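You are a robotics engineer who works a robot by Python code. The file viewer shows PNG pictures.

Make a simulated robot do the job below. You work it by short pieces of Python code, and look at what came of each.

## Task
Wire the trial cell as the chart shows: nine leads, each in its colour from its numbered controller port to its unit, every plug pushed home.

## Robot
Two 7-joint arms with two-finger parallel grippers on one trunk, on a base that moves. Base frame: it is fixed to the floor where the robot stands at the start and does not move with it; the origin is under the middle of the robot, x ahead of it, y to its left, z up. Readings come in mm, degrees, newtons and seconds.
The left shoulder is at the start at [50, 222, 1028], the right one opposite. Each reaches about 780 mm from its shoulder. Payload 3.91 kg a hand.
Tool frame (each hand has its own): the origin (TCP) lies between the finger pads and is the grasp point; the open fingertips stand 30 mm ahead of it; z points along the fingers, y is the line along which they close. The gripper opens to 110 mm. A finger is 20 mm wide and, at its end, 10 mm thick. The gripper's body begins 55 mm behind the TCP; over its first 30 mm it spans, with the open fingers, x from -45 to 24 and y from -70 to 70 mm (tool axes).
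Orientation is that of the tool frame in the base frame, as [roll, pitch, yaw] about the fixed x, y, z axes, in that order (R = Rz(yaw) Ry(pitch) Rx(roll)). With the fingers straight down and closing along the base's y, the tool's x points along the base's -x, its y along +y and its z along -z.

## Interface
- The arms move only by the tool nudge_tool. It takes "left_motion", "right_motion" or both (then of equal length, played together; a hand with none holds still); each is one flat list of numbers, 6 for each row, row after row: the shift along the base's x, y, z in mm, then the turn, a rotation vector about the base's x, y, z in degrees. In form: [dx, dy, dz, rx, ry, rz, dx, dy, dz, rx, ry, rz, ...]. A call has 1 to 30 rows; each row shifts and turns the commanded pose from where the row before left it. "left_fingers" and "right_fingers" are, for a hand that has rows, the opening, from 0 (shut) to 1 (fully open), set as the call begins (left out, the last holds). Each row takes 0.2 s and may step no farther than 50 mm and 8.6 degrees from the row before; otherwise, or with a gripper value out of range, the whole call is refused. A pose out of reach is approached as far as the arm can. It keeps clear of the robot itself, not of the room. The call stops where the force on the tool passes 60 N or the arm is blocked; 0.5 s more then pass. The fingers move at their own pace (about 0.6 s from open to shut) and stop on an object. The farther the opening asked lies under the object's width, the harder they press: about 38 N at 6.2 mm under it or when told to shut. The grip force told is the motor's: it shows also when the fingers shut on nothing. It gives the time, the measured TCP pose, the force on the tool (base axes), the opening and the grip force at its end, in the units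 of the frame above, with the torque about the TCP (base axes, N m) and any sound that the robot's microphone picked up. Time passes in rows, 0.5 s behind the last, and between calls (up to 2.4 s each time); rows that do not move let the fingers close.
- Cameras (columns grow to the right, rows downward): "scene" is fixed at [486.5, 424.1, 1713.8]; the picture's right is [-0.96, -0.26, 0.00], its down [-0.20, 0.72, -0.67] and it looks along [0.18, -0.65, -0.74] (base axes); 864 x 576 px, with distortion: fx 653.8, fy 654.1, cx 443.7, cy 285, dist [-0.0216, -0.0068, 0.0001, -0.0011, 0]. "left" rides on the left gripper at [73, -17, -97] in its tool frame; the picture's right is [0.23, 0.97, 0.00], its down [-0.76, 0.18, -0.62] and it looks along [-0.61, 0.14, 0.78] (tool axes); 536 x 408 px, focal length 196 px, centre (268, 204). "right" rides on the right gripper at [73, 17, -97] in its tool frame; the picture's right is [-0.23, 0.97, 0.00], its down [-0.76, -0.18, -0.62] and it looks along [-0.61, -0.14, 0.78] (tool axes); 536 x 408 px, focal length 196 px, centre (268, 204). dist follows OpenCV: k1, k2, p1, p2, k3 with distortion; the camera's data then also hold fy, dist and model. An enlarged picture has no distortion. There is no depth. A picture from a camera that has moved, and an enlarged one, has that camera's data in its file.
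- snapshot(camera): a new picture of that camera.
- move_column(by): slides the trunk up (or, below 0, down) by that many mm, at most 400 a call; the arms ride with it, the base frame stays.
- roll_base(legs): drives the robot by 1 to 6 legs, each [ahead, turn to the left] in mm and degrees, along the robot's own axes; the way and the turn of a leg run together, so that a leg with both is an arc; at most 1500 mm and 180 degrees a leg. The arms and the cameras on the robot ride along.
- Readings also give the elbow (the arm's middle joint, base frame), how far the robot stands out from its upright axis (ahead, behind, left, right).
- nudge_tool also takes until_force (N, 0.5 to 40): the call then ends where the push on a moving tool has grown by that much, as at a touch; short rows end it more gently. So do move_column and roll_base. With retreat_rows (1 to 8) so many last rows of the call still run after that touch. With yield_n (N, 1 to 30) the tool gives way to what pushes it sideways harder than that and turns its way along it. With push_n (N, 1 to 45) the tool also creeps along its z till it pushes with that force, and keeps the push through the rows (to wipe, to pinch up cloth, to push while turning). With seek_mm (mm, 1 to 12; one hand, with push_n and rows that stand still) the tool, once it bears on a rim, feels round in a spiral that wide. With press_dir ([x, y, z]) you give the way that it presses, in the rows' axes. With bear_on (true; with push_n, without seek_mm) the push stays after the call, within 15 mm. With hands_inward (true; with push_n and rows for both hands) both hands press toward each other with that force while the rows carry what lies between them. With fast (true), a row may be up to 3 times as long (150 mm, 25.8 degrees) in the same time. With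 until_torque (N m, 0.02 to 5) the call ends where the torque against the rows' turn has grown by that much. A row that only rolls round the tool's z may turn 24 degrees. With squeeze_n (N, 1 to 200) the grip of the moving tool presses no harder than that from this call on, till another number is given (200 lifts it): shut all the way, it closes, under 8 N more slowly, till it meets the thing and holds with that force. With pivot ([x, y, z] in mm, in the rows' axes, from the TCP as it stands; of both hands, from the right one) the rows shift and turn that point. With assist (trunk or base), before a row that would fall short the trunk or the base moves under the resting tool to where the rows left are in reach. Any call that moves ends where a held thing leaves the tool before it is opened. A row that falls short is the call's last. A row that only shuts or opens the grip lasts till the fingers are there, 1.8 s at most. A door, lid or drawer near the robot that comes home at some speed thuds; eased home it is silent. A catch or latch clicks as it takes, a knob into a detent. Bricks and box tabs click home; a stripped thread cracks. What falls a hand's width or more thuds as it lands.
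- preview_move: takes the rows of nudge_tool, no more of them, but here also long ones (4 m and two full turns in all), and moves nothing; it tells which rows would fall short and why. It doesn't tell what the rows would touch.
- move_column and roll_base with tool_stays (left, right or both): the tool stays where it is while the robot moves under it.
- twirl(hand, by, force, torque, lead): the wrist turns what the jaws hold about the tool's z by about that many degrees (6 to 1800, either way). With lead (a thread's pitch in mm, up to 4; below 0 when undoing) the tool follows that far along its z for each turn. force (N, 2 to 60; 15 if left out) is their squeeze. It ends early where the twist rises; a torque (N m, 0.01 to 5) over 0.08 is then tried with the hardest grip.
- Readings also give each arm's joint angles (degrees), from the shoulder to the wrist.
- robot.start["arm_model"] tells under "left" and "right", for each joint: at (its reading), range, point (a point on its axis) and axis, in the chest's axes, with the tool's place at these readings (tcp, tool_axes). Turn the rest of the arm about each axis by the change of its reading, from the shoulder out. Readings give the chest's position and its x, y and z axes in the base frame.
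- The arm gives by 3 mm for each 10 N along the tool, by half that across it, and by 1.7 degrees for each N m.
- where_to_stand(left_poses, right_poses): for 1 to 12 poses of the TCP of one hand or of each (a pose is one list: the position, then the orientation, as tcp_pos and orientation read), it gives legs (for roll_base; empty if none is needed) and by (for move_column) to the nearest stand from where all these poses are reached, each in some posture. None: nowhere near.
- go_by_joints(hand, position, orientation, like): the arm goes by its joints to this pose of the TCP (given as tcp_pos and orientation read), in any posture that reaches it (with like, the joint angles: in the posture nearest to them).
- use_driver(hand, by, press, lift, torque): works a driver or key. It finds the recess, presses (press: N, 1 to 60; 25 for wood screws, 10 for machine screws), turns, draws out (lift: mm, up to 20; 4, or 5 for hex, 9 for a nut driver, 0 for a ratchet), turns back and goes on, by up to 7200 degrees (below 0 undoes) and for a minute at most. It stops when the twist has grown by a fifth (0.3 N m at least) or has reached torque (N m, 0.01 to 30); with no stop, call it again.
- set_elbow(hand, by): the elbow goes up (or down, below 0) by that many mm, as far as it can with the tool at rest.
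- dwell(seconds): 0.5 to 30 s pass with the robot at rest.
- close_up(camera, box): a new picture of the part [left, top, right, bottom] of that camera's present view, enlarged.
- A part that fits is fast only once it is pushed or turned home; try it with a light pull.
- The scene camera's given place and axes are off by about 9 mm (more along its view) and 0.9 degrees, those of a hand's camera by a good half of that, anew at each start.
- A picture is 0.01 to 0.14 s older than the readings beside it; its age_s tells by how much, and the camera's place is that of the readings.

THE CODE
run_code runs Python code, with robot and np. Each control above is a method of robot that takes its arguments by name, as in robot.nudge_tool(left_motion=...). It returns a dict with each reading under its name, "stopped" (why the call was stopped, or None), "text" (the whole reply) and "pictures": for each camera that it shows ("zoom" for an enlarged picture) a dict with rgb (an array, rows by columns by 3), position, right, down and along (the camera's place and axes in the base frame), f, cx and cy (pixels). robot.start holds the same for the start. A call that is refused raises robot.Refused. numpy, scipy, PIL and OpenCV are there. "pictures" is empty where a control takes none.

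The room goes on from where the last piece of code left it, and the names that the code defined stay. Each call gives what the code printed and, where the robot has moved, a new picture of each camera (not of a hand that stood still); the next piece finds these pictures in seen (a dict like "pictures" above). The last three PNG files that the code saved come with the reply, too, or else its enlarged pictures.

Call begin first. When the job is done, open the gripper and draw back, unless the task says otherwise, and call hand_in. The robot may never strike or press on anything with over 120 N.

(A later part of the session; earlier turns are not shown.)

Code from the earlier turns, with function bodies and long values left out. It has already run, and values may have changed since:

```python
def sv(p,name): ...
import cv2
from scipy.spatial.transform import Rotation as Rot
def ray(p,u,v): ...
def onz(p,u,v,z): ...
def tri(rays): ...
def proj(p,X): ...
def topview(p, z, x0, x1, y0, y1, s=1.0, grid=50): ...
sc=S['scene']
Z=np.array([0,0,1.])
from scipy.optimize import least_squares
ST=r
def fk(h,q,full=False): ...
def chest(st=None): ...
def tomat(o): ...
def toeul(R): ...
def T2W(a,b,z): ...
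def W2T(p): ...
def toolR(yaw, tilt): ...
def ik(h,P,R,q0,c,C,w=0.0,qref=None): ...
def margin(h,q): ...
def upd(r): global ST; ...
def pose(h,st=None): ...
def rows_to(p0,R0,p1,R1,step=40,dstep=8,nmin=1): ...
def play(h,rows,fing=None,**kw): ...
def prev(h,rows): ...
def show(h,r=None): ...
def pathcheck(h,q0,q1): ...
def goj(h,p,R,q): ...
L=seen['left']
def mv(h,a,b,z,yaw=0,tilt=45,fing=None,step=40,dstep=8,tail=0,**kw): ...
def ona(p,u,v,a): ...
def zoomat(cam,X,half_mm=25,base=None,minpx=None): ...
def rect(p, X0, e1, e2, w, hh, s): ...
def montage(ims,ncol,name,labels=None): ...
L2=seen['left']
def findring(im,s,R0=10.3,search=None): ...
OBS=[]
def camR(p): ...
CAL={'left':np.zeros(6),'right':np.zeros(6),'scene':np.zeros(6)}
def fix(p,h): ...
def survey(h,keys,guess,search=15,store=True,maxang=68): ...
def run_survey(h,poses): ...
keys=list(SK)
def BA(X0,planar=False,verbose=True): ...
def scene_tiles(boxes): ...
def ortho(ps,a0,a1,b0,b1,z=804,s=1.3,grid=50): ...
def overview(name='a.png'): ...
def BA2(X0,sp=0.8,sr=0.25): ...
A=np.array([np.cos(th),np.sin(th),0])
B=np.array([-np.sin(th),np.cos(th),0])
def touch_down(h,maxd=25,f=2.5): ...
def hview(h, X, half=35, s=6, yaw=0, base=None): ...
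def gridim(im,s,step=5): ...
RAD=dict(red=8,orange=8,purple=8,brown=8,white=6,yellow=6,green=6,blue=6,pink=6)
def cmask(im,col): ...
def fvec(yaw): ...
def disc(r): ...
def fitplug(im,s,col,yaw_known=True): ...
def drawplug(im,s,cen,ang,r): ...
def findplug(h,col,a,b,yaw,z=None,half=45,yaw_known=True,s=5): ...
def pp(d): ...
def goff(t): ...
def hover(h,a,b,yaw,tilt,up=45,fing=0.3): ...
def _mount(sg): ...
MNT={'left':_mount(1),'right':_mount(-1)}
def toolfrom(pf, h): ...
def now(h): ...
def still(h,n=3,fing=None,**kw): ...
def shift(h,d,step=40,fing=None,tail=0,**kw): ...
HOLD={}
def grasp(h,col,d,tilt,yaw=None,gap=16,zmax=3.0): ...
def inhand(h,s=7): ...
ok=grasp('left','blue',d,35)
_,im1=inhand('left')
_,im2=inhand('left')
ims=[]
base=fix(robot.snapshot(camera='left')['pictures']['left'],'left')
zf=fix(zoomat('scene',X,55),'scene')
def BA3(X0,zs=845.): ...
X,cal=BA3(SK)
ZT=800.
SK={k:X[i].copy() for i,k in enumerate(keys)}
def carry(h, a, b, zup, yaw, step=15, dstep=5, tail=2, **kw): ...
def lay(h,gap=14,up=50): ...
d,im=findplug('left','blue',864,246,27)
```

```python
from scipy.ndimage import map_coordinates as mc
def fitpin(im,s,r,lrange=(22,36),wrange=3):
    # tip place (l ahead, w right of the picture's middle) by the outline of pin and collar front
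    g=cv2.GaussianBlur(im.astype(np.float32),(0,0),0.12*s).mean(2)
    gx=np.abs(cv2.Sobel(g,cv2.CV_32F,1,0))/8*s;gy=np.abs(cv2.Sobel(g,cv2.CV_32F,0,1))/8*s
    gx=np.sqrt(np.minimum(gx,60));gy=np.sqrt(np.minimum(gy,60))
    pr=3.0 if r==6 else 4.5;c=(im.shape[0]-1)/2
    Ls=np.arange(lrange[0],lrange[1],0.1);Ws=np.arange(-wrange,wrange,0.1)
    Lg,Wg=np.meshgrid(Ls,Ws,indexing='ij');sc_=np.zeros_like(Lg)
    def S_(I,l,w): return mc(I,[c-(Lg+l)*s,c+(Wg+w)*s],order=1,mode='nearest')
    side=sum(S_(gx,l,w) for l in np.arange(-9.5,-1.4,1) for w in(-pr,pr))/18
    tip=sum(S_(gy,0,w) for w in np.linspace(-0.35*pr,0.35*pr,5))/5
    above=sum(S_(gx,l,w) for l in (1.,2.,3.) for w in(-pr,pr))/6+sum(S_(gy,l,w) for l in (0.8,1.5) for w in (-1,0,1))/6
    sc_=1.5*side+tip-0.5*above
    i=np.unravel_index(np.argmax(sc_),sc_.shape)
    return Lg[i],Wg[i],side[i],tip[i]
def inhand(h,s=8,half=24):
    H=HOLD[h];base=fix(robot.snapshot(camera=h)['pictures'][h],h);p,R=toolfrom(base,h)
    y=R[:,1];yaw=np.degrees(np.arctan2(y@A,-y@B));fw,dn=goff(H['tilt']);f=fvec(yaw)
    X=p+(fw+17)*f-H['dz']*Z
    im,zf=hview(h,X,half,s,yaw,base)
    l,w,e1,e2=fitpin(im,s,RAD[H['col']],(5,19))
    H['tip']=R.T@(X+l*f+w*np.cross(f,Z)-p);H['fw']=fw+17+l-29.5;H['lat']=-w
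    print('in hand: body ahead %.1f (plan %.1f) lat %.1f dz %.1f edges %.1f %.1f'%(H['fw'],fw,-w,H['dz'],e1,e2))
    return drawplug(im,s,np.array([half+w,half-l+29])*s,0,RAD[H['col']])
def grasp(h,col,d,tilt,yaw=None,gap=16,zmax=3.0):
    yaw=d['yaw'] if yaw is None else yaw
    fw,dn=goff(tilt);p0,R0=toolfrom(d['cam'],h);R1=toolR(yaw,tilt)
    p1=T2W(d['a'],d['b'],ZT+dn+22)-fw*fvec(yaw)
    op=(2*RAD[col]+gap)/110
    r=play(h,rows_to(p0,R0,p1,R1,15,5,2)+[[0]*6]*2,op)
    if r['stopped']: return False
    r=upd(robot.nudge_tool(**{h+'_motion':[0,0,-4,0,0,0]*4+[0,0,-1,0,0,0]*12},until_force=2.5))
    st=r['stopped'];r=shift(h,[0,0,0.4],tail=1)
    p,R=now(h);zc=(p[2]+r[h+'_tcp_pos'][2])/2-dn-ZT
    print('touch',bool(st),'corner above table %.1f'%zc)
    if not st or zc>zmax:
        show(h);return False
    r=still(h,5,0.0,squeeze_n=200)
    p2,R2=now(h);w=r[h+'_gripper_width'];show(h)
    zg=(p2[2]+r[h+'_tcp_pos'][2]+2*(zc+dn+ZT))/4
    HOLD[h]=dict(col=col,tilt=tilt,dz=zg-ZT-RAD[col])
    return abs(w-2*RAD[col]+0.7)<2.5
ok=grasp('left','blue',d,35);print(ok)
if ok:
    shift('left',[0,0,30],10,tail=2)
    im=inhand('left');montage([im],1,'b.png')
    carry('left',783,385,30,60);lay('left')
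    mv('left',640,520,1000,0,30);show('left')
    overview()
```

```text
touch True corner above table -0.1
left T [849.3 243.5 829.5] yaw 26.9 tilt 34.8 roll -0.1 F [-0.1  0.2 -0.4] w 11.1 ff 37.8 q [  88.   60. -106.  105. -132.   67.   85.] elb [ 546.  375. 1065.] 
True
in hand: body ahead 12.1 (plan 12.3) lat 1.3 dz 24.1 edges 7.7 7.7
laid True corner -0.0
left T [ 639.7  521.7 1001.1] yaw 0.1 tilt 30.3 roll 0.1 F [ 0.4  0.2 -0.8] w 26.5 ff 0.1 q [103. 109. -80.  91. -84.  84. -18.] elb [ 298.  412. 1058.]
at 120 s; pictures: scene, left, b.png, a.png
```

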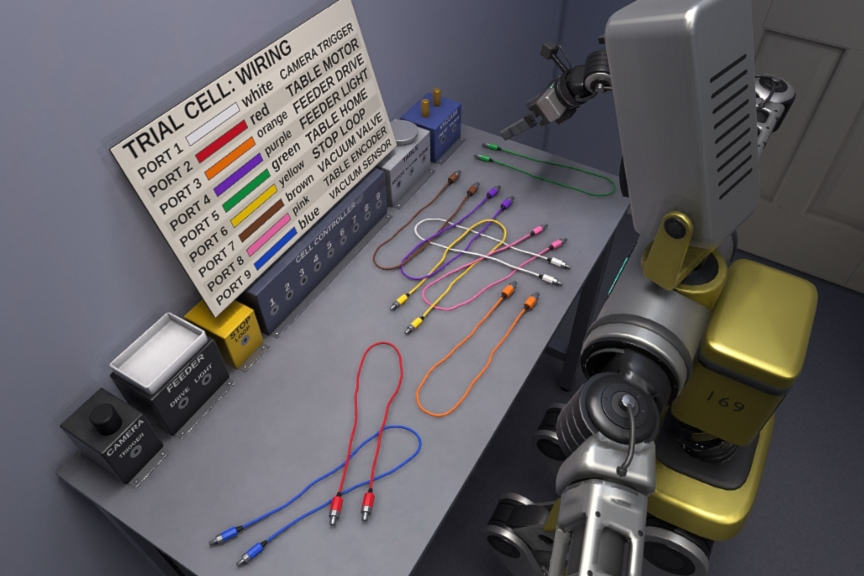

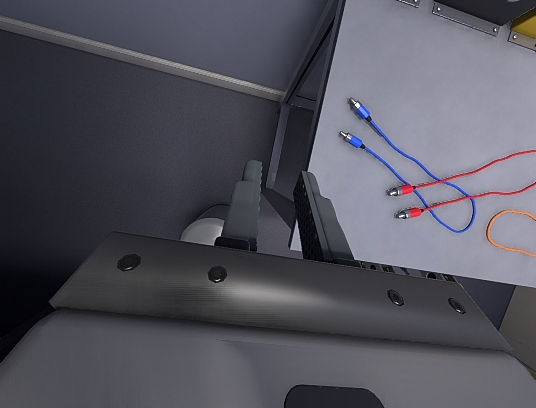

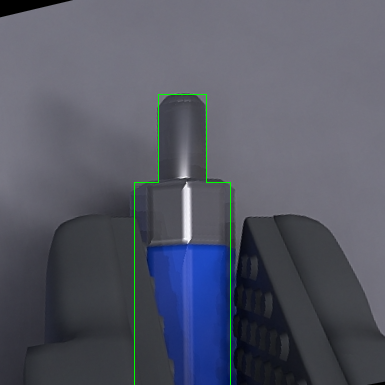

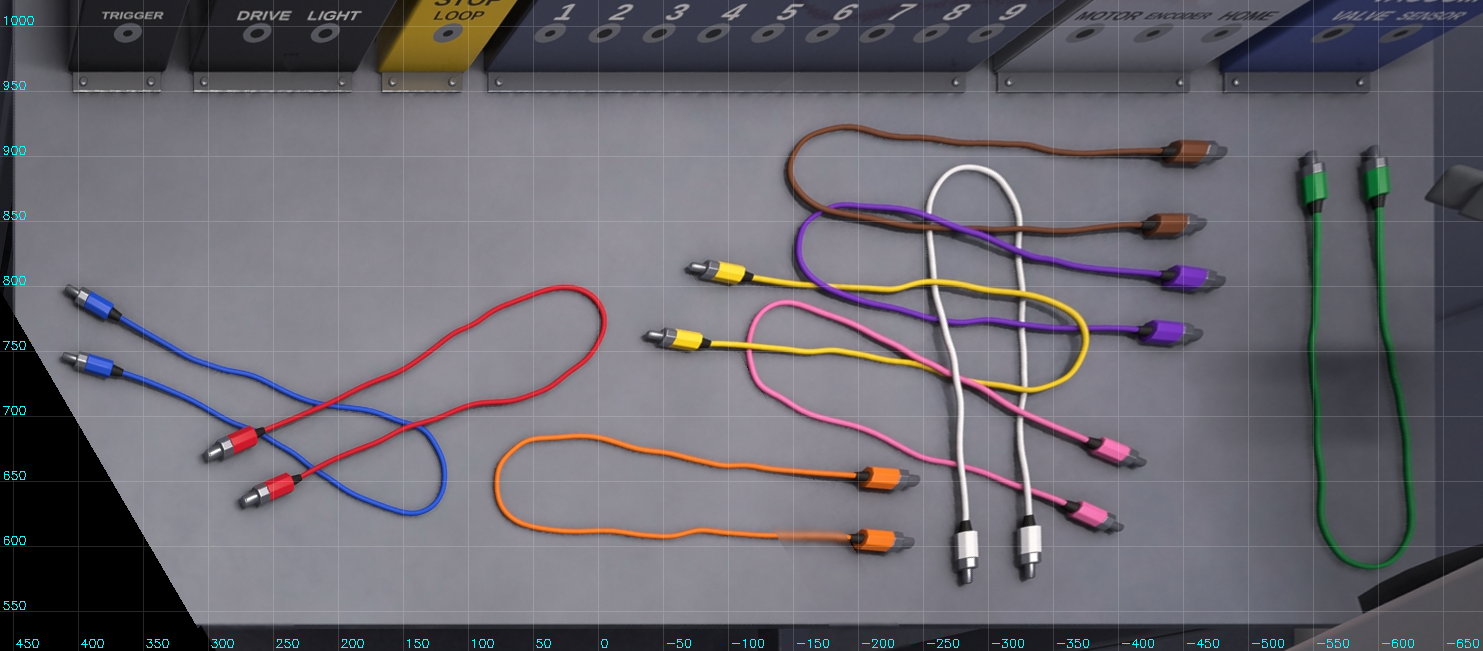

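```python
def wrap(x): return (x+180)%360-180
def curyt(h):
    p,R=pose(h);y=R[:,1];return np.degrees(np.arctan2(y@A,-y@B)),np.degrees(np.arctan2(R[2,0],-R[2,2]))
def path_rows(h,wps,step=30,dstep=6,start=None):
    # waypoints (a,b,z,yaw,tilt) of the TCP; yaw is unwrapped, and interpolated as an angle
    p0,R0=start or pose(h);y0,t0=curyt(h)
    y0=YAW[h]+wrap(y0-YAW[h]);cur=np.r_[W2T(p0),y0,t0];rows=[];Rp=R0;pp_=p0
    for w in wps:
        w=np.array(w,float);d=w-cur
        n=max(1,int(np.ceil(np.linalg.norm(d[:3])/step)),int(np.ceil(np.hypot(d[3],d[4])/dstep)))
        for i in range(1,n+1):
            x=cur+d*i/n;p=T2W(*x[:3]);R=toolR(x[3],x[4])
            rows.append(list(np.r_[p-pp_,Rot.from_matrix(R@Rp.T).as_rotvec(degrees=True)]));pp_,Rp=p,R
        cur=w
    return rows
YAW={'left':0.,'right':0.}
def go(h,wps,fing=None,step=30,dstep=6,tail=2,check=True,**kw):
    rows=path_rows(h,wps,step,dstep)+[[0]*6]*tail;r=None
    for i in range(0,len(rows),30):
        ch=rows[i:i+30]
        if check:
            t=prev(h,ch)
            if 'every row is in reach' not in t:
                print('PREVIEW (chunk %d):'%i,t[:500]);YAW[h]+=wrap(curyt(h)[0]-YAW[h]);raise RuntimeError('not reachable')
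        y0=YAW[h]+wrap(curyt(h)[0]-YAW[h])
        r=play(h,ch,fing,**kw)
        y1=y0+sum(x[5] for x in ch);YAW[h]=y1+wrap(curyt(h)[0]-y1)
        if r['stopped']: show(h);raise RuntimeError('stopped')
    e=np.linalg.norm(W2T(pose(h)[0])-np.array(wps[-1][:3]))
    if e>8 and tail: print('OFF by',e);show(h)
    return r
def wp(a,b,up,yaw,tilt):
    fw,dn=goff(tilt);p=W2T(T2W(a,b,ZT+dn+up)-fw*fvec(yaw));return [*p,yaw,tilt]
def pick(h,col,a,b,pyaw,tilt,tyaw=None,via=(),gap=16,up=45,do=True,tol=14,follow=True):
    # pyaw: the plug's heading; tyaw: the tool's (unwrapped)
    tyaw=pyaw if tyaw is None else tyaw
    go(h,list(via)+[wp(a,b,up,tyaw,tilt)],fing=0.45,step=40,dstep=8,tail=3)
    d,im=findplug(h,col,a,b,pyaw);print(pp(d));IMS.append(im)
    if d is None: raise RuntimeError('not found')
    if np.hypot(d['a']-a,d['b']-b)>tol or abs(wrap(d['yaw']-pyaw))>20 or abs(d['wid']-2*RAD[col]-1)>2.2 or abs(d['len']-21)>3.5: raise RuntimeError('doubtful')
    if not do: return d
    y=tyaw+(wrap(d['yaw']-pyaw) if follow else 0)
    if not grasp(h,col,d,tilt,y,gap): raise RuntimeError('grasp failed')
    YAW[h]=y;shift(h,[0,0,25],10,tail=1)
    return d
def cw(h,a,b,up,yaw): return wp(a,b,up,yaw,HOLD[h]['tilt'])
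IMS=[]
def out(n=4):
    global IMS
    if IMS: montage([cv2.resize(i,(360,360),interpolation=cv2.INTER_AREA) if i.shape[0]==i.shape[1] else i for i in IMS],min(n,len(IMS)),'b.png')
    IMS=[]
try:
    d=pick('right','purple',807,-450,-93,10,via=[wp(790,-470,120,-50,20)],gap=14)
    show('right')
    go('right',[cw('right',830,-420,45,-90),cw('right',874,-378,30,-90)],step=12)
    lay('right',gap=8,up=60);show('right')
finally:
    out()
```

```text
{'a': 805.5, 'b': -445.2, 'z': 808.0, 'yaw': -97.6, 'wid': 15.6, 'len': 20.6}
touch True corner above table -0.1
right T [ 807.4 -439.   830.4] yaw -97.3 tilt 10.3 roll 0.1 F [-0.6 -0.4 -0.2] w 13.5 ff 38.0 q [  78.   58.  -82.   92. -104.   95.  133.] elb [ 567. -558. 1032.] 
right T [ 805.9 -440.   855.7] yaw -97.3 tilt 10.3 roll 0.1 F [-0.1  0.1 -0.1] w 13.5 ff 38.5 q [  80.   58.  -81.   93. -103.   98.  132.] elb [ 566. -558. 1042.] 
laid True corner 0.1
right T [ 875.2 -370.5  891.2] yaw -90.3 tilt 9.7 roll -0.3 F [ 0.8 -0.8 -0.5] w 23.5 ff 0.1 q [  85.   40.  -80.   76. -104.  102.  125.] elb [ 632. -492. 1050.]
at 139 s; pictures: scene, right, b.png
```

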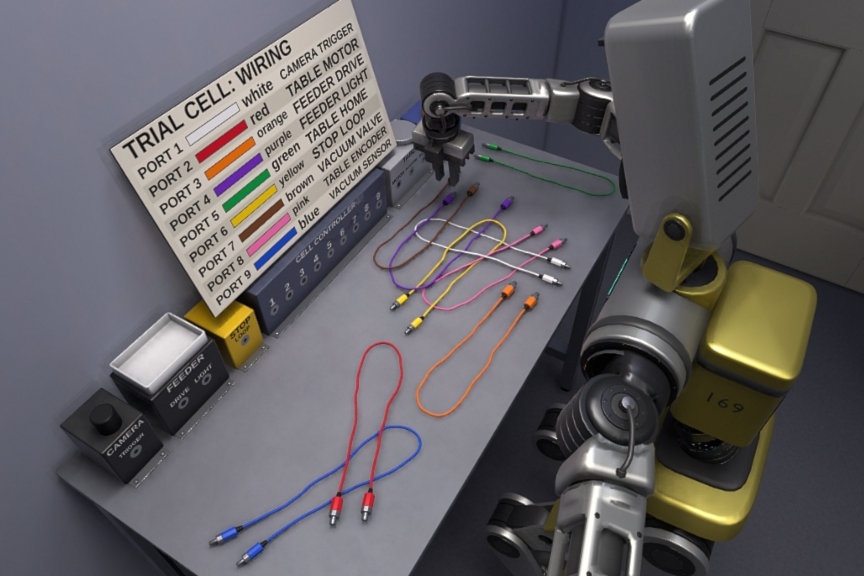

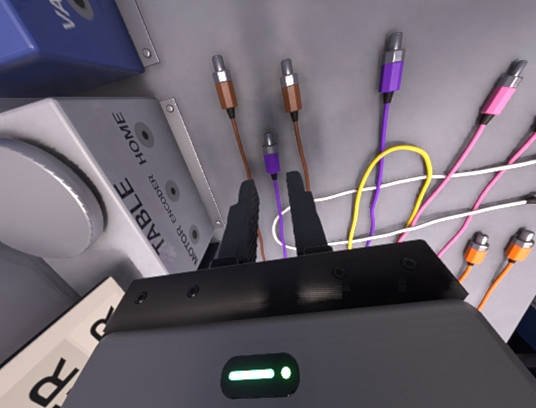

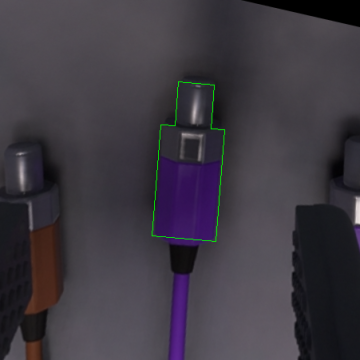

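```python
for k in ('red','orange','purple','brown'): RAD[k]=7.5
scf=fix(sc,'scene')
x,e=tri([ray(scf,215.5,317.5),ray(fix(L,'left'),346,17),ray(fix(L2,'left'),301,23)]);bl=W2T(x);print('BL',bl,e)
o,d_=ray(scf,110,148);print('TL',W2T(o+d_*(bl[1]-o@B)/(d_@B)))
o,d_=ray(scf,388,153);print('BR',W2T(o+d_*(bl[0]-o@A)/(d_@A)))
c,C=chest()
def iktest(h,w,q0=None):
    q0=np.array(ST[h+'_joint angles']) if q0 is None else q0
    q,e=ik(h,T2W(*w[:3]),toolR(w[3],w[4]),q0,*chest(),0.02);print(np.round(w),'e %.1f'%e,np.round(q));return q
q=None
for w in [wp(847,-435,0,-90,10),wp(870,-250,250,-90,10),wp(895,-100,380,-70,30),wp(895,-20,330,-70,20),wp(895,0,150,-70,10),wp(880,0,60,-70,10),wp(860,-50,0,-70,10)]: q=iktest('right',w,q)
```

```text
BL [983.3 159.5 920.6] [np.float64(0.7282012027550562), np.float64(0.8991422289140188), np.float64(1.0897368893435686)]
TL [1065.8  159.5 1210.1]
BR [ 983.3 -327.1  921.2]
[ 847. -429.  831.  -90.   10.] e 0.0 [  78.   51.  -82.   83. -106.   94.  122.]
[ 870. -244. 1081.  -90.   10.] e 0.0 [112.  18. -89.  58. -83. 114. 131.]
[ 891.  -90. 1211.  -70.   30.] e 52.7 [ 128.  -22. -122.   16.  -69.  114.   95.]
[ 892.  -12. 1162.  -70.   20.] e 70.3 [120. -22. -90.  21. -89. 113. 109.]
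[893.   6. 981. -70.  10.] e 29.9 [102. -22. -90.  24. -91. 100. 116.]
[878.   6. 891. -70.  10.] e 14.8 [ 91. -22. -90.  28. -98.  94. 120.]
[858. -44. 831. -70.  10.] e 0.0 [  85.  -10.  -93.   47. -100.   91.  128.]
at 139 s; pictures: none, as the robot has not moved
```

```python
q=None
for w in [wp(847,-435,0,-90,30),wp(860,-380,150,-60,35),wp(900,-250,280,-10,50),wp(950,-80,340,40,55),wp(940,30,250,65,50),wp(915,100,130,70,40),wp(890,125,40,70,30),wp(890,125,0,70,30),wp(890,90,0,70,30)]: q=iktest('right',w,q)
```

```text
[ 847. -424.  831.  -90.   30.] e 0.0 [  81.   43.  -90.   84. -118.  103.  131.]
[ 854. -369.  980.  -60.   35.] e 0.0 [  97.   42.  -87.   97. -117.  111.  108.]
[ 883. -247. 1107.  -10.   50.] e 0.0 [ 108.   36.  -82.  103. -120.   92.   73.]
[ 936.  -92. 1165.   40.   55.] e 0.0 [ 102.   20.  -68.   74. -102.   66.   18.]
[ 933.   14. 1077.   65.   50.] e 0.0 [ 93.   3. -64.  55. -91.  64. -15.]
[910.  87. 959.  70.  40.] e 0.0 [ 87. -11. -71.  42. -94.  63. -20.]
[886. 115. 871.  70.  30.] e 1.1 [ 86. -22. -89.  28. -84.  60. -22.]
[886. 115. 831.  70.  30.] e 3.9 [ 81. -22. -90.  27. -85.  56. -24.]
[886.  80. 831.  70.  30.] e 0.0 [ 82. -13. -91.  41. -86.  56. -19.]
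at 139 s; pictures: none, as the robot has not moved
```

```python
def drawplug(im,s,cen,ang,r):
    im=im.copy();f=np.array([-np.sin(ang),-np.cos(ang)]);g=np.array([np.cos(ang),-np.sin(ang)]);pr=3 if r<7 else 4.5
    pts=[(-10,-r),(18,-r),(18,-pr),(29,-pr),(29,pr),(18,pr),(18,r),(-10,r)]
    cv2.polylines(im,[np.array([cen+s*(l*f+w*g) for l,w in pts]).round().astype(np.int32)],True,(0,255,0),1)
    return im
try:
    d=pick('right','brown',846,-433,-90,30,gap=12)
    go('right',[wp(860,-380,150,-60,35),wp(900,-250,280,-10,50),wp(950,-110,350,40,55)],step=18,dstep=5);show('right')
finally:
    out()
```

```text
{'a': 847.0, 'b': -431.4, 'z': 807.5, 'yaw': -91.4, 'wid': 14.2, 'len': 19.6}
touch True corner above table 0.7
right T [ 846.7 -422.3  831.7] yaw -91.4 tilt 30.0 roll 0.0 F [ 0.2  0.3 -0.3] w 13.7 ff 38.0 q [  84.   43.  -94.   83. -116.  102.  132.] elb [ 623. -504. 1042.] 
right T [ 934.9 -121.4 1175.3] yaw 39.9 tilt 54.9 roll 0.2 F [ 0.4  0.1 -0.1] w 13.8 ff 37.6 q [108.  25. -76.  75. -93.  62.  16.] elb [ 652. -425. 1159.]
at 155 s; pictures: scene, right, b.png
```

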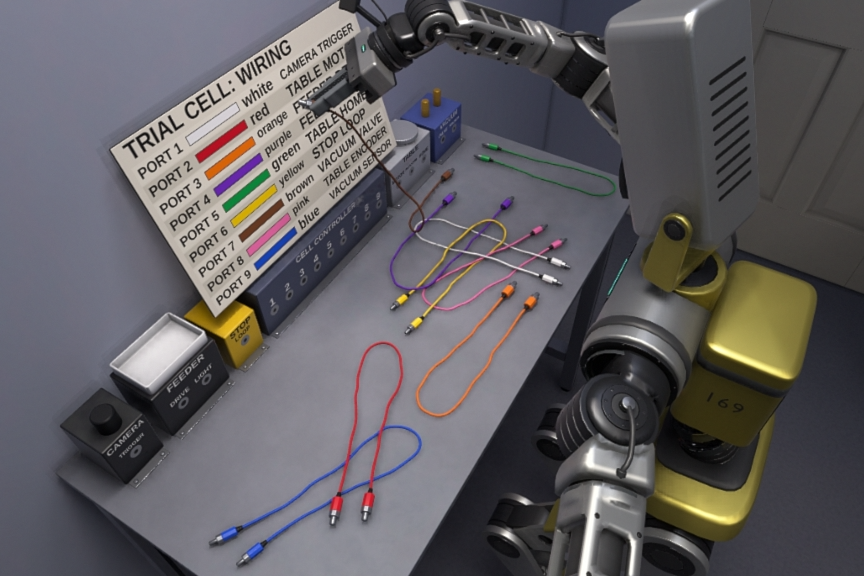

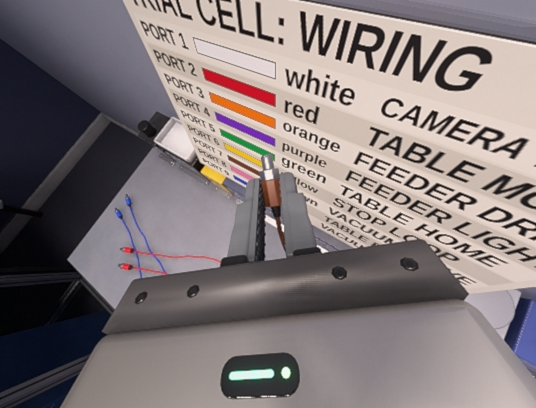

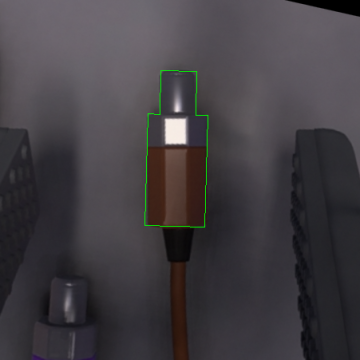

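```python
go('right',[wp(950,-20,350,55,55),wp(945,60,260,65,50),wp(918,112,140,70,40),wp(895,112,40,70,30),wp(893,108,20,70,30)],step=14,dstep=5);show('right')
lay('right',gap=12,up=60)
go('right',[wp(800,-200,200,20,30),wp(700,-520,200,0,30)],step=45,dstep=8);show('right')
overview()
```

```text
right T [891.4  97.7 850.2] yaw 69.9 tilt 29.9 roll 0.2 F [-0.3  0.6 -0.2] w 13.7 ff 38.2 q [ 82. -18. -86.  31. -88.  59. -22.] elb [ 664. -200. 1031.] 
laid True corner 1.0
right T [ 688.8 -521.7 1029.2] yaw 0.2 tilt 30.1 roll -0.3 F [-0.2 -0.6  0.1] w 26.5 ff 0.1 q [112. 101. -80. 123. -88.  91.  23.] elb [ 359. -617. 1052.]
at 173 s; pictures: scene, right, a.png
```

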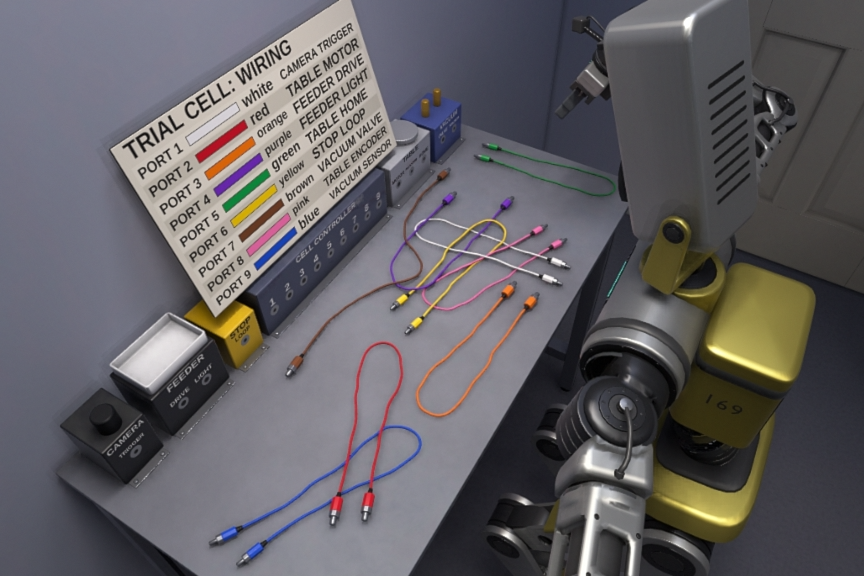

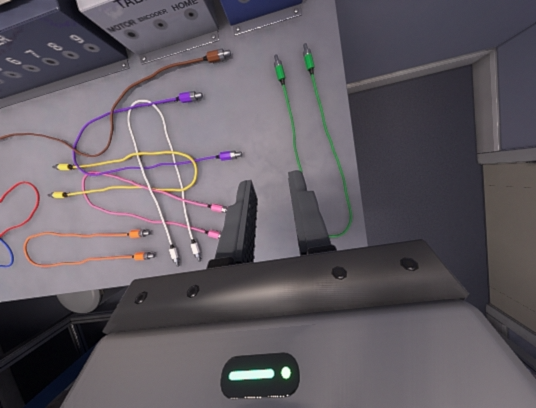

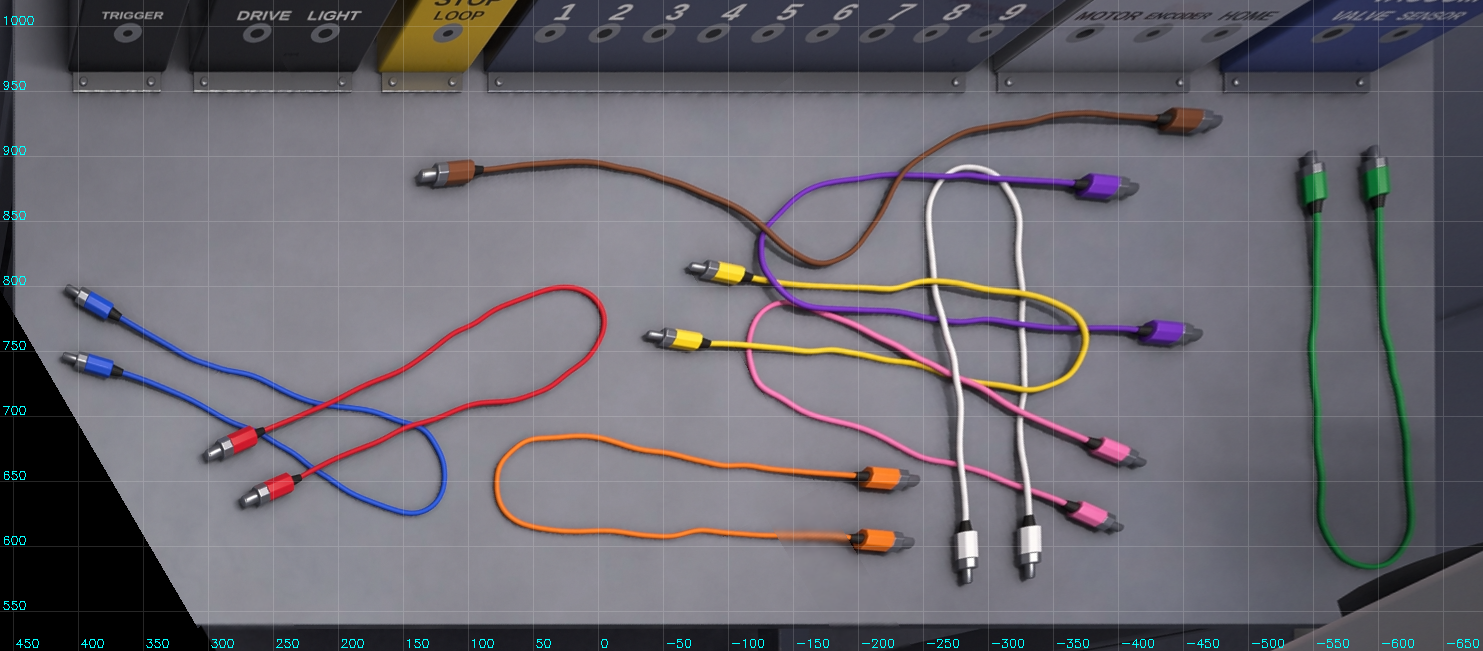

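```python
try:
    d=pick('right','purple',878,-383,-92,30,via=[wp(820,-420,130,-50,30)],gap=14)
    go('right',[wp(800,-370,60,-80,30),wp(745,-300,200,-40,40),wp(750,-200,330,10,50),wp(785,-80,385,55,55)],step=16,dstep=5);show('right')
finally:
    out()
```

```text
{'a': 875.9, 'b': -378.4, 'z': 807.5, 'yaw': -95.7, 'wid': 15.2, 'len': 20.7}
touch True corner above table 0.4
right T [ 876.2 -369.1  831.5] yaw -95.7 tilt 29.9 roll -0.1 F [0.1 0.7 0.2] w 13.6 ff 38.2 q [  83.   30.  -93.   70. -114.  104.  136.] elb [ 659. -449. 1038.] 
right T [ 774.4  -95.8 1211.5] yaw 55.1 tilt 55.3 roll -0.2 F [ 0.3 -0.8 -1.3] w 13.5 ff 37.8 q [119.  36. -76. 103. -79.  61.  24.] elb [ 612. -477. 1198.]
at 192 s; pictures: scene, right, b.png
```

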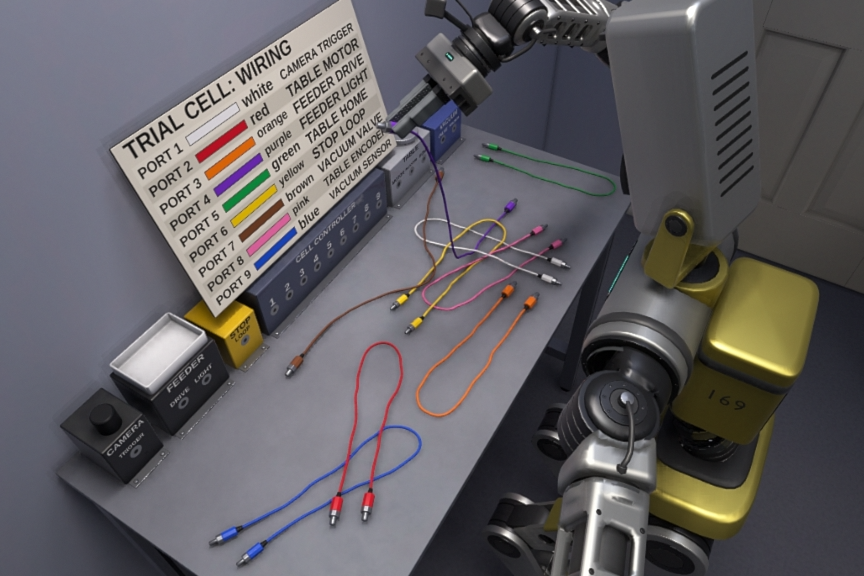

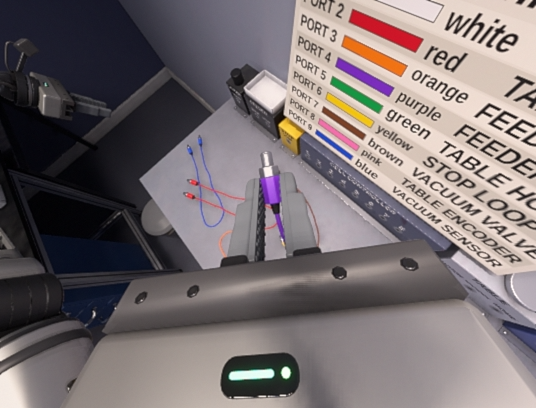

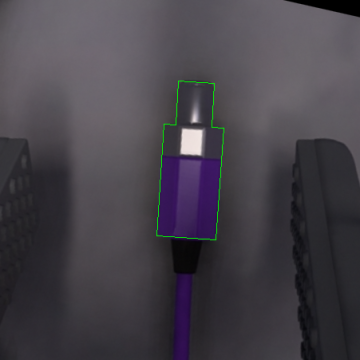

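```python
go('right',[wp(790,20,320,75,50),wp(790,100,200,85,45),wp(800,140,90,85,35),wp(822,150,20,75,30)],step=14,dstep=5);show('right')
lay('right',gap=12,up=60)
go('right',[wp(750,-200,200,20,30),wp(700,-520,200,0,30)],step=45,dstep=8);show('right')
overview()
```

```text
right T [819.1 138.1 847.8] yaw 75.2 tilt 30.0 roll 0.2 F [-0.6  0.   0. ] w 13.5 ff 37.8 q [ 86. -17. -98.  50. -84.  53. -10.] elb [ 665. -209. 1049.] 
laid True corner 0.1
right T [ 685.  -521.2 1030.1] yaw 0.3 tilt 29.8 roll -0.1 F [-0.1 -0.   0.8] w 26.7 ff 0.2 q [130. 102. -97. 124. -90.  94.  23.] elb [ 366. -614. 1042.]
at 210 s; pictures: scene, right, a.png
```

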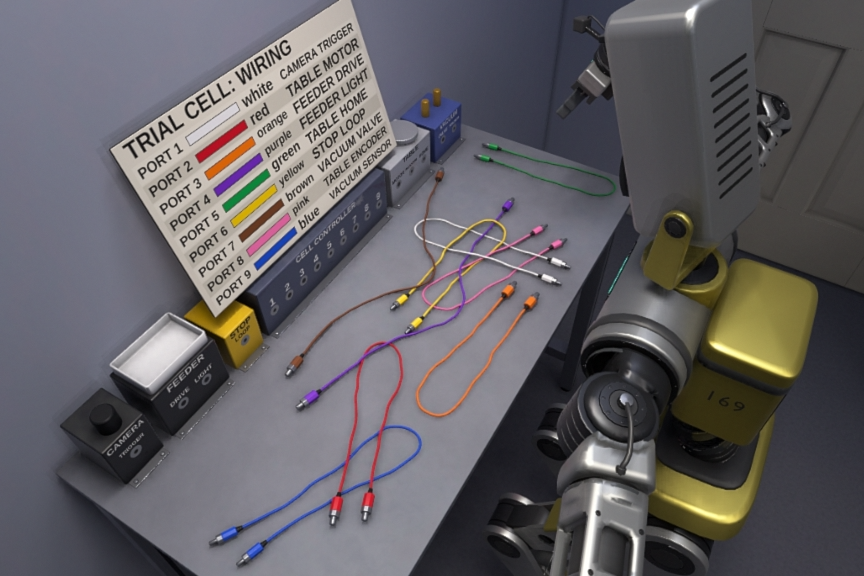

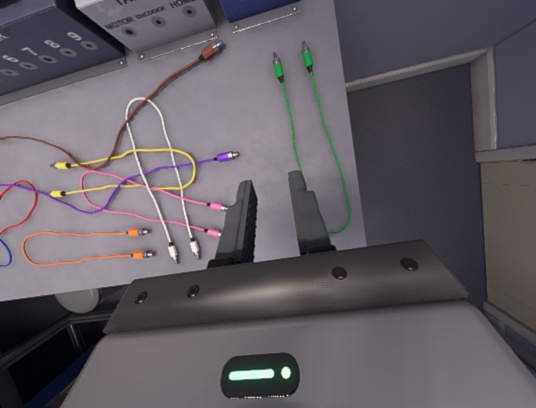

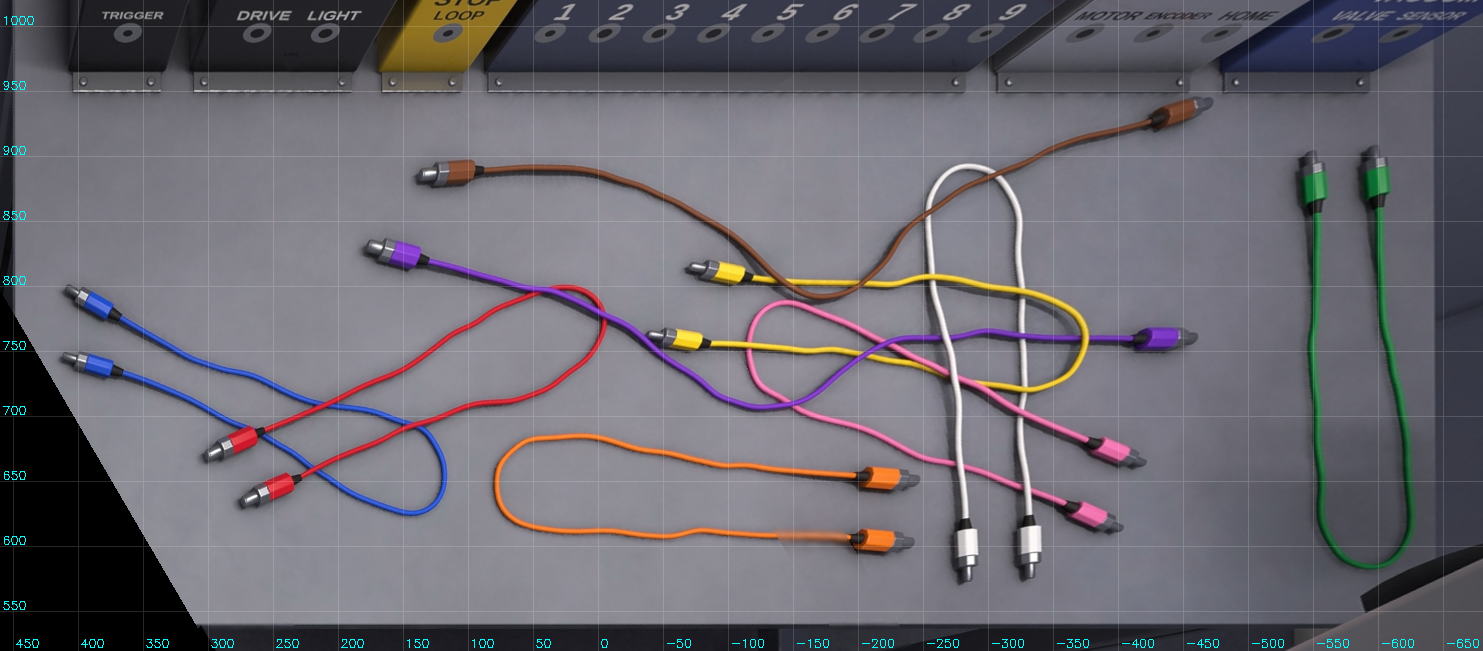

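```python
try:
    d=pick('left','brown',887,108,96,0,tyaw=-84,via=[wp(760,330,150,-30,15)],gap=12,up=50)
    go('left',[wp(884,180,15,-90,0),wp(874,215,12,-110,0)],step=8,dstep=4);show('left')
    lay('left',gap=12,up=60)
    go('left',[wp(780,330,170,-40,10),wp(650,520,180,0,30)],step=45,dstep=8);show('left')
    overview()
finally:
    out()
```

```text
{'a': 886.8, 'b': 110.8, 'z': 807.5, 'yaw': 94.3, 'wid': 15.4, 'len': 22.4}
touch True corner above table 0.4
left T [886.3 112.  830.4] yaw -86.1 tilt 0.2 roll -0.1 F [-0.2 -0.7 -0.4] w 13.5 ff 37.8 q [ 84.  31. -89.  69. -94.  85. -50.] elb [ 645.  268. 1043.] 
left T [874.5 213.4 841.7] yaw -109.9 tilt -0.1 roll -0.1 F [0.3 0.5 0.4] w 13.4 ff 38.4 q [ 84.  44. -88.  71. -93.  86. -84.] elb [ 607.  321. 1049.] 
laid True corner 0.4
left T [ 635.4  520.2 1011.6] yaw -0.3 tilt 29.7 roll 0.3 F [ 0.9 -0.3  0.4] w 26.3 ff 0.0 q [ 96. 109. -72.  90. -82.  86. -18.] elb [ 301.  411. 1061.]
at 232 s; pictures: scene, left, a.png, b.png
```

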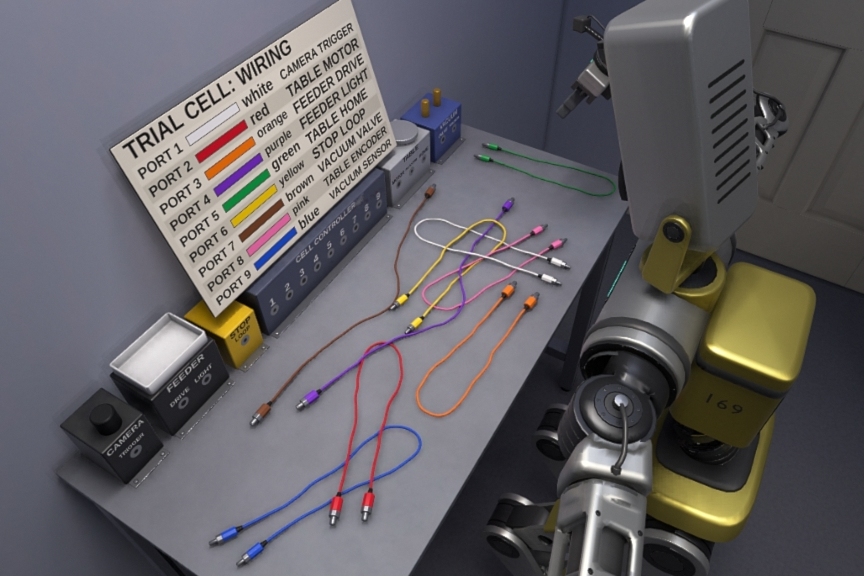

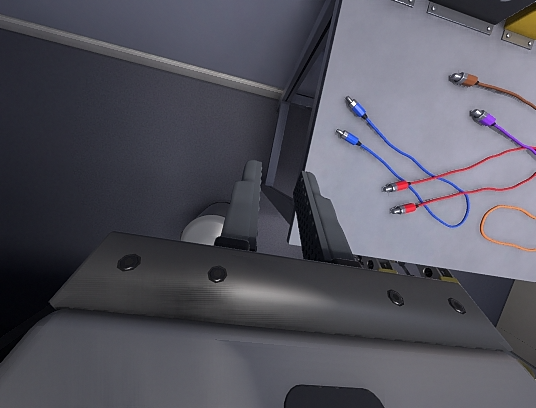

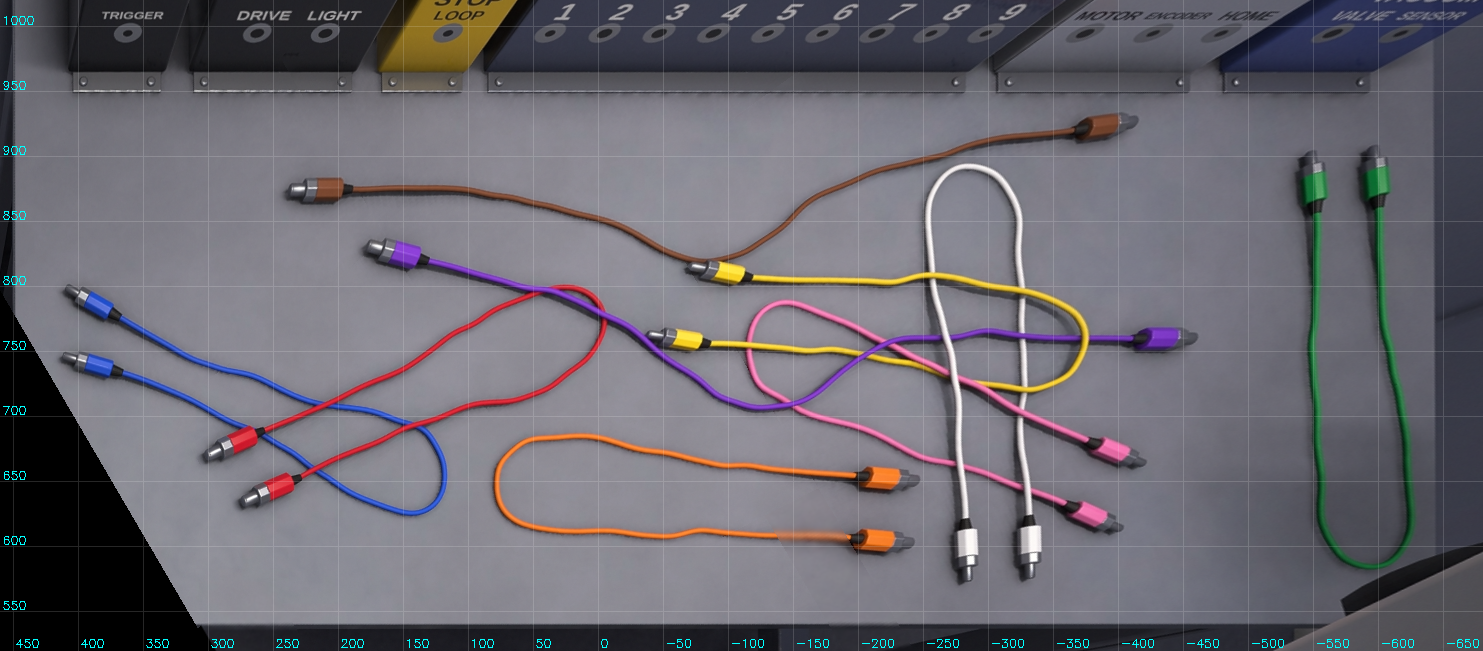

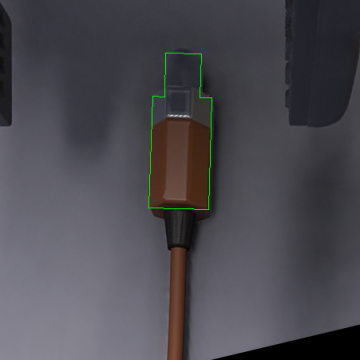

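```python
try:
    d=pick('right','yellow',811,-98,84,10,via=[wp(750,-300,150,30,20)],do=False)
finally:
    out()
```

```text
{'a': 808.8, 'b': -98.3, 'z': 806.0, 'yaw': 78.7, 'wid': 12.6, 'len': 20.4}
at 236 s; pictures: scene, right, b.png
```

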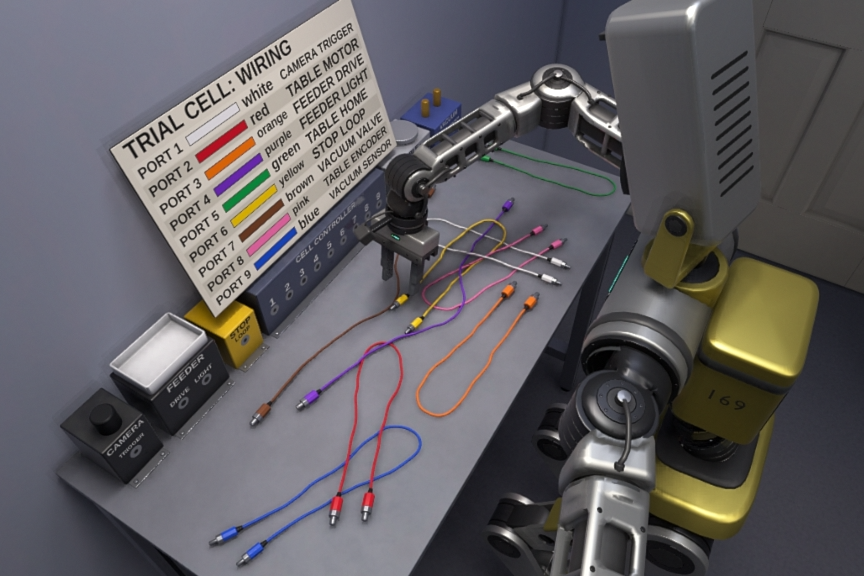

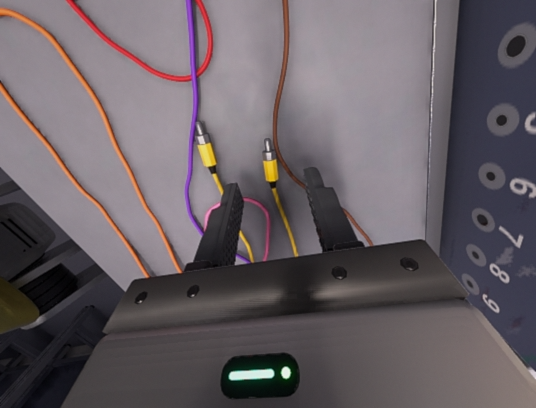

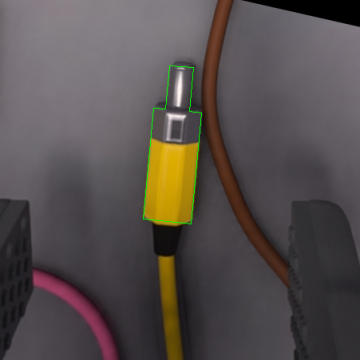

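```python
def grasp(h,col,d,tilt,yaw=None,gap=16,zmax=3.0,back=0.):
    yaw=d['yaw'] if yaw is None else yaw
    fw,dn=goff(tilt);p0,R0=toolfrom(d['cam'],h);R1=toolR(yaw,tilt)
    p1=T2W(d['a'],d['b'],ZT+dn+24)-(fw+back)*fvec(yaw)
    op=(2*RAD[col]+gap)/110
    r=play(h,rows_to(p0,R0,p1,R1,15,5,2)+[[0]*6]*2,op)
    if r['stopped']: return False
    r=upd(robot.nudge_tool(**{h+'_motion':[0,0,-4,0,0,0]*4+[0,0,-1,0,0,0]*14},until_force=2.5))
    st=r['stopped'];z0=r[h+'_tcp_pos'][2]-dn-ZT
    r=shift(h,[0,0,0.4 if z0<2 else 0.9],tail=1)
    p,R=now(h);zc=(p[2]+r[h+'_tcp_pos'][2])/2-dn-ZT
    print('touch',bool(st),'corner above table %.1f'%zc)
    if not st or zc>zmax:
        show(h);return False
    r=still(h,5,0.0,squeeze_n=200)
    p2,R2=now(h);w=r[h+'_gripper_width'];show(h)
    zg=(p2[2]+r[h+'_tcp_pos'][2]+2*(zc+dn+ZT))/4
    HOLD[h]=dict(col=col,tilt=tilt,dz=zg-ZT-RAD[col],back=back)
    return abs(w-(11.2 if RAD[col]<7 else 13.6))<1.6
ok=grasp('right','yellow',d,0,gap=12,zmax=6.5);print(ok)
YAW['right']=d['yaw']
if ok:
    shift('right',[0,0,30],10,tail=1)
    go('right',[wp(790,-130,140,60,10),wp(760,-250,280,20,30),wp(725,-400,340,-20,40)],step=16,dstep=5);show('right')
```

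```text
touch True corner above table 4.6
right T [ 809.3 -100.8  833.9] yaw 78.5 tilt 0.3 roll 0.1 F [ 0.   0.3 -0.3] w 10.6 ff 37.9 q [  96.   11. -109.   80.  -80.   74.  -11.] elb [ 685. -350. 1102.] 
True
right T [ 711.7 -394.7 1168.7] yaw -20.2 tilt 39.7 roll -0.1 F [ 0.2  1.1 -0.5] w 10.6 ff 37.6 q [146.  66. -98. 122. -87. 105.  71.] elb [ 473. -579. 1188.]
at 250 s; pictures: scene, right
```

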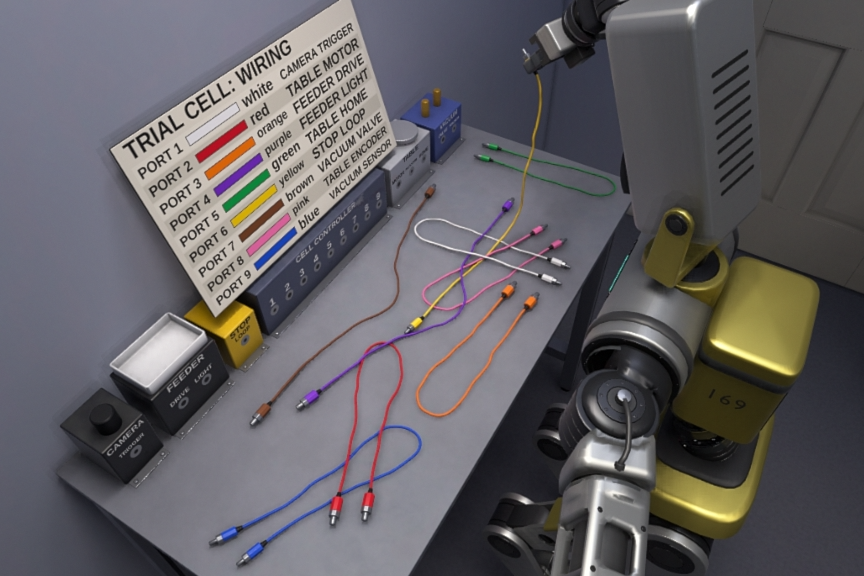

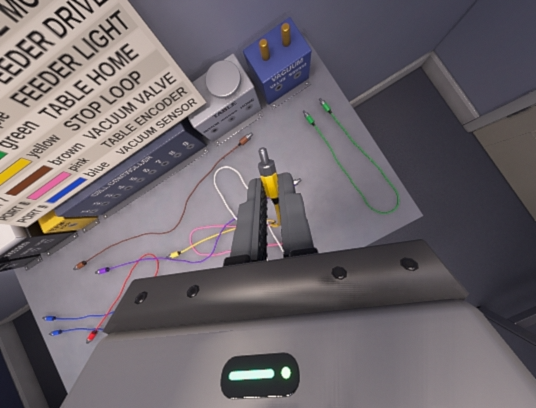

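```python
go('right',[wp(715,-520,275,-55,35),wp(730,-560,190,-50,25),wp(770,-535,110,-20,12),wp(820,-505,45,0,3),wp(845,-497,15,0,0)],step=14,dstep=5);show('right')
lay('right',gap=12,up=60)
go('right',[wp(700,-540,200,0,30)],step=45,dstep=8);show('right')
overview()
```

```text
right T [ 842.9 -497.8  843. ] yaw 0.3 tilt 0.3 roll -0.0 F [ 0.1 -0.1 -0.2] w 10.6 ff 37.9 q [ 107.   56. -124.   76.  -76.   73.   15.] elb [ 570. -552. 1108.] 
laid True corner 6.1
right T [ 688.6 -537.1 1029.5] yaw 0.1 tilt 29.7 roll -0.2 F [ 0.3 -0.1 -0.2] w 23.9 ff 0.1 q [ 143.  103. -108.  121.  -92.   97.   19.] elb [ 370. -614. 1030.]
at 264 s; pictures: scene, right, a.png
```

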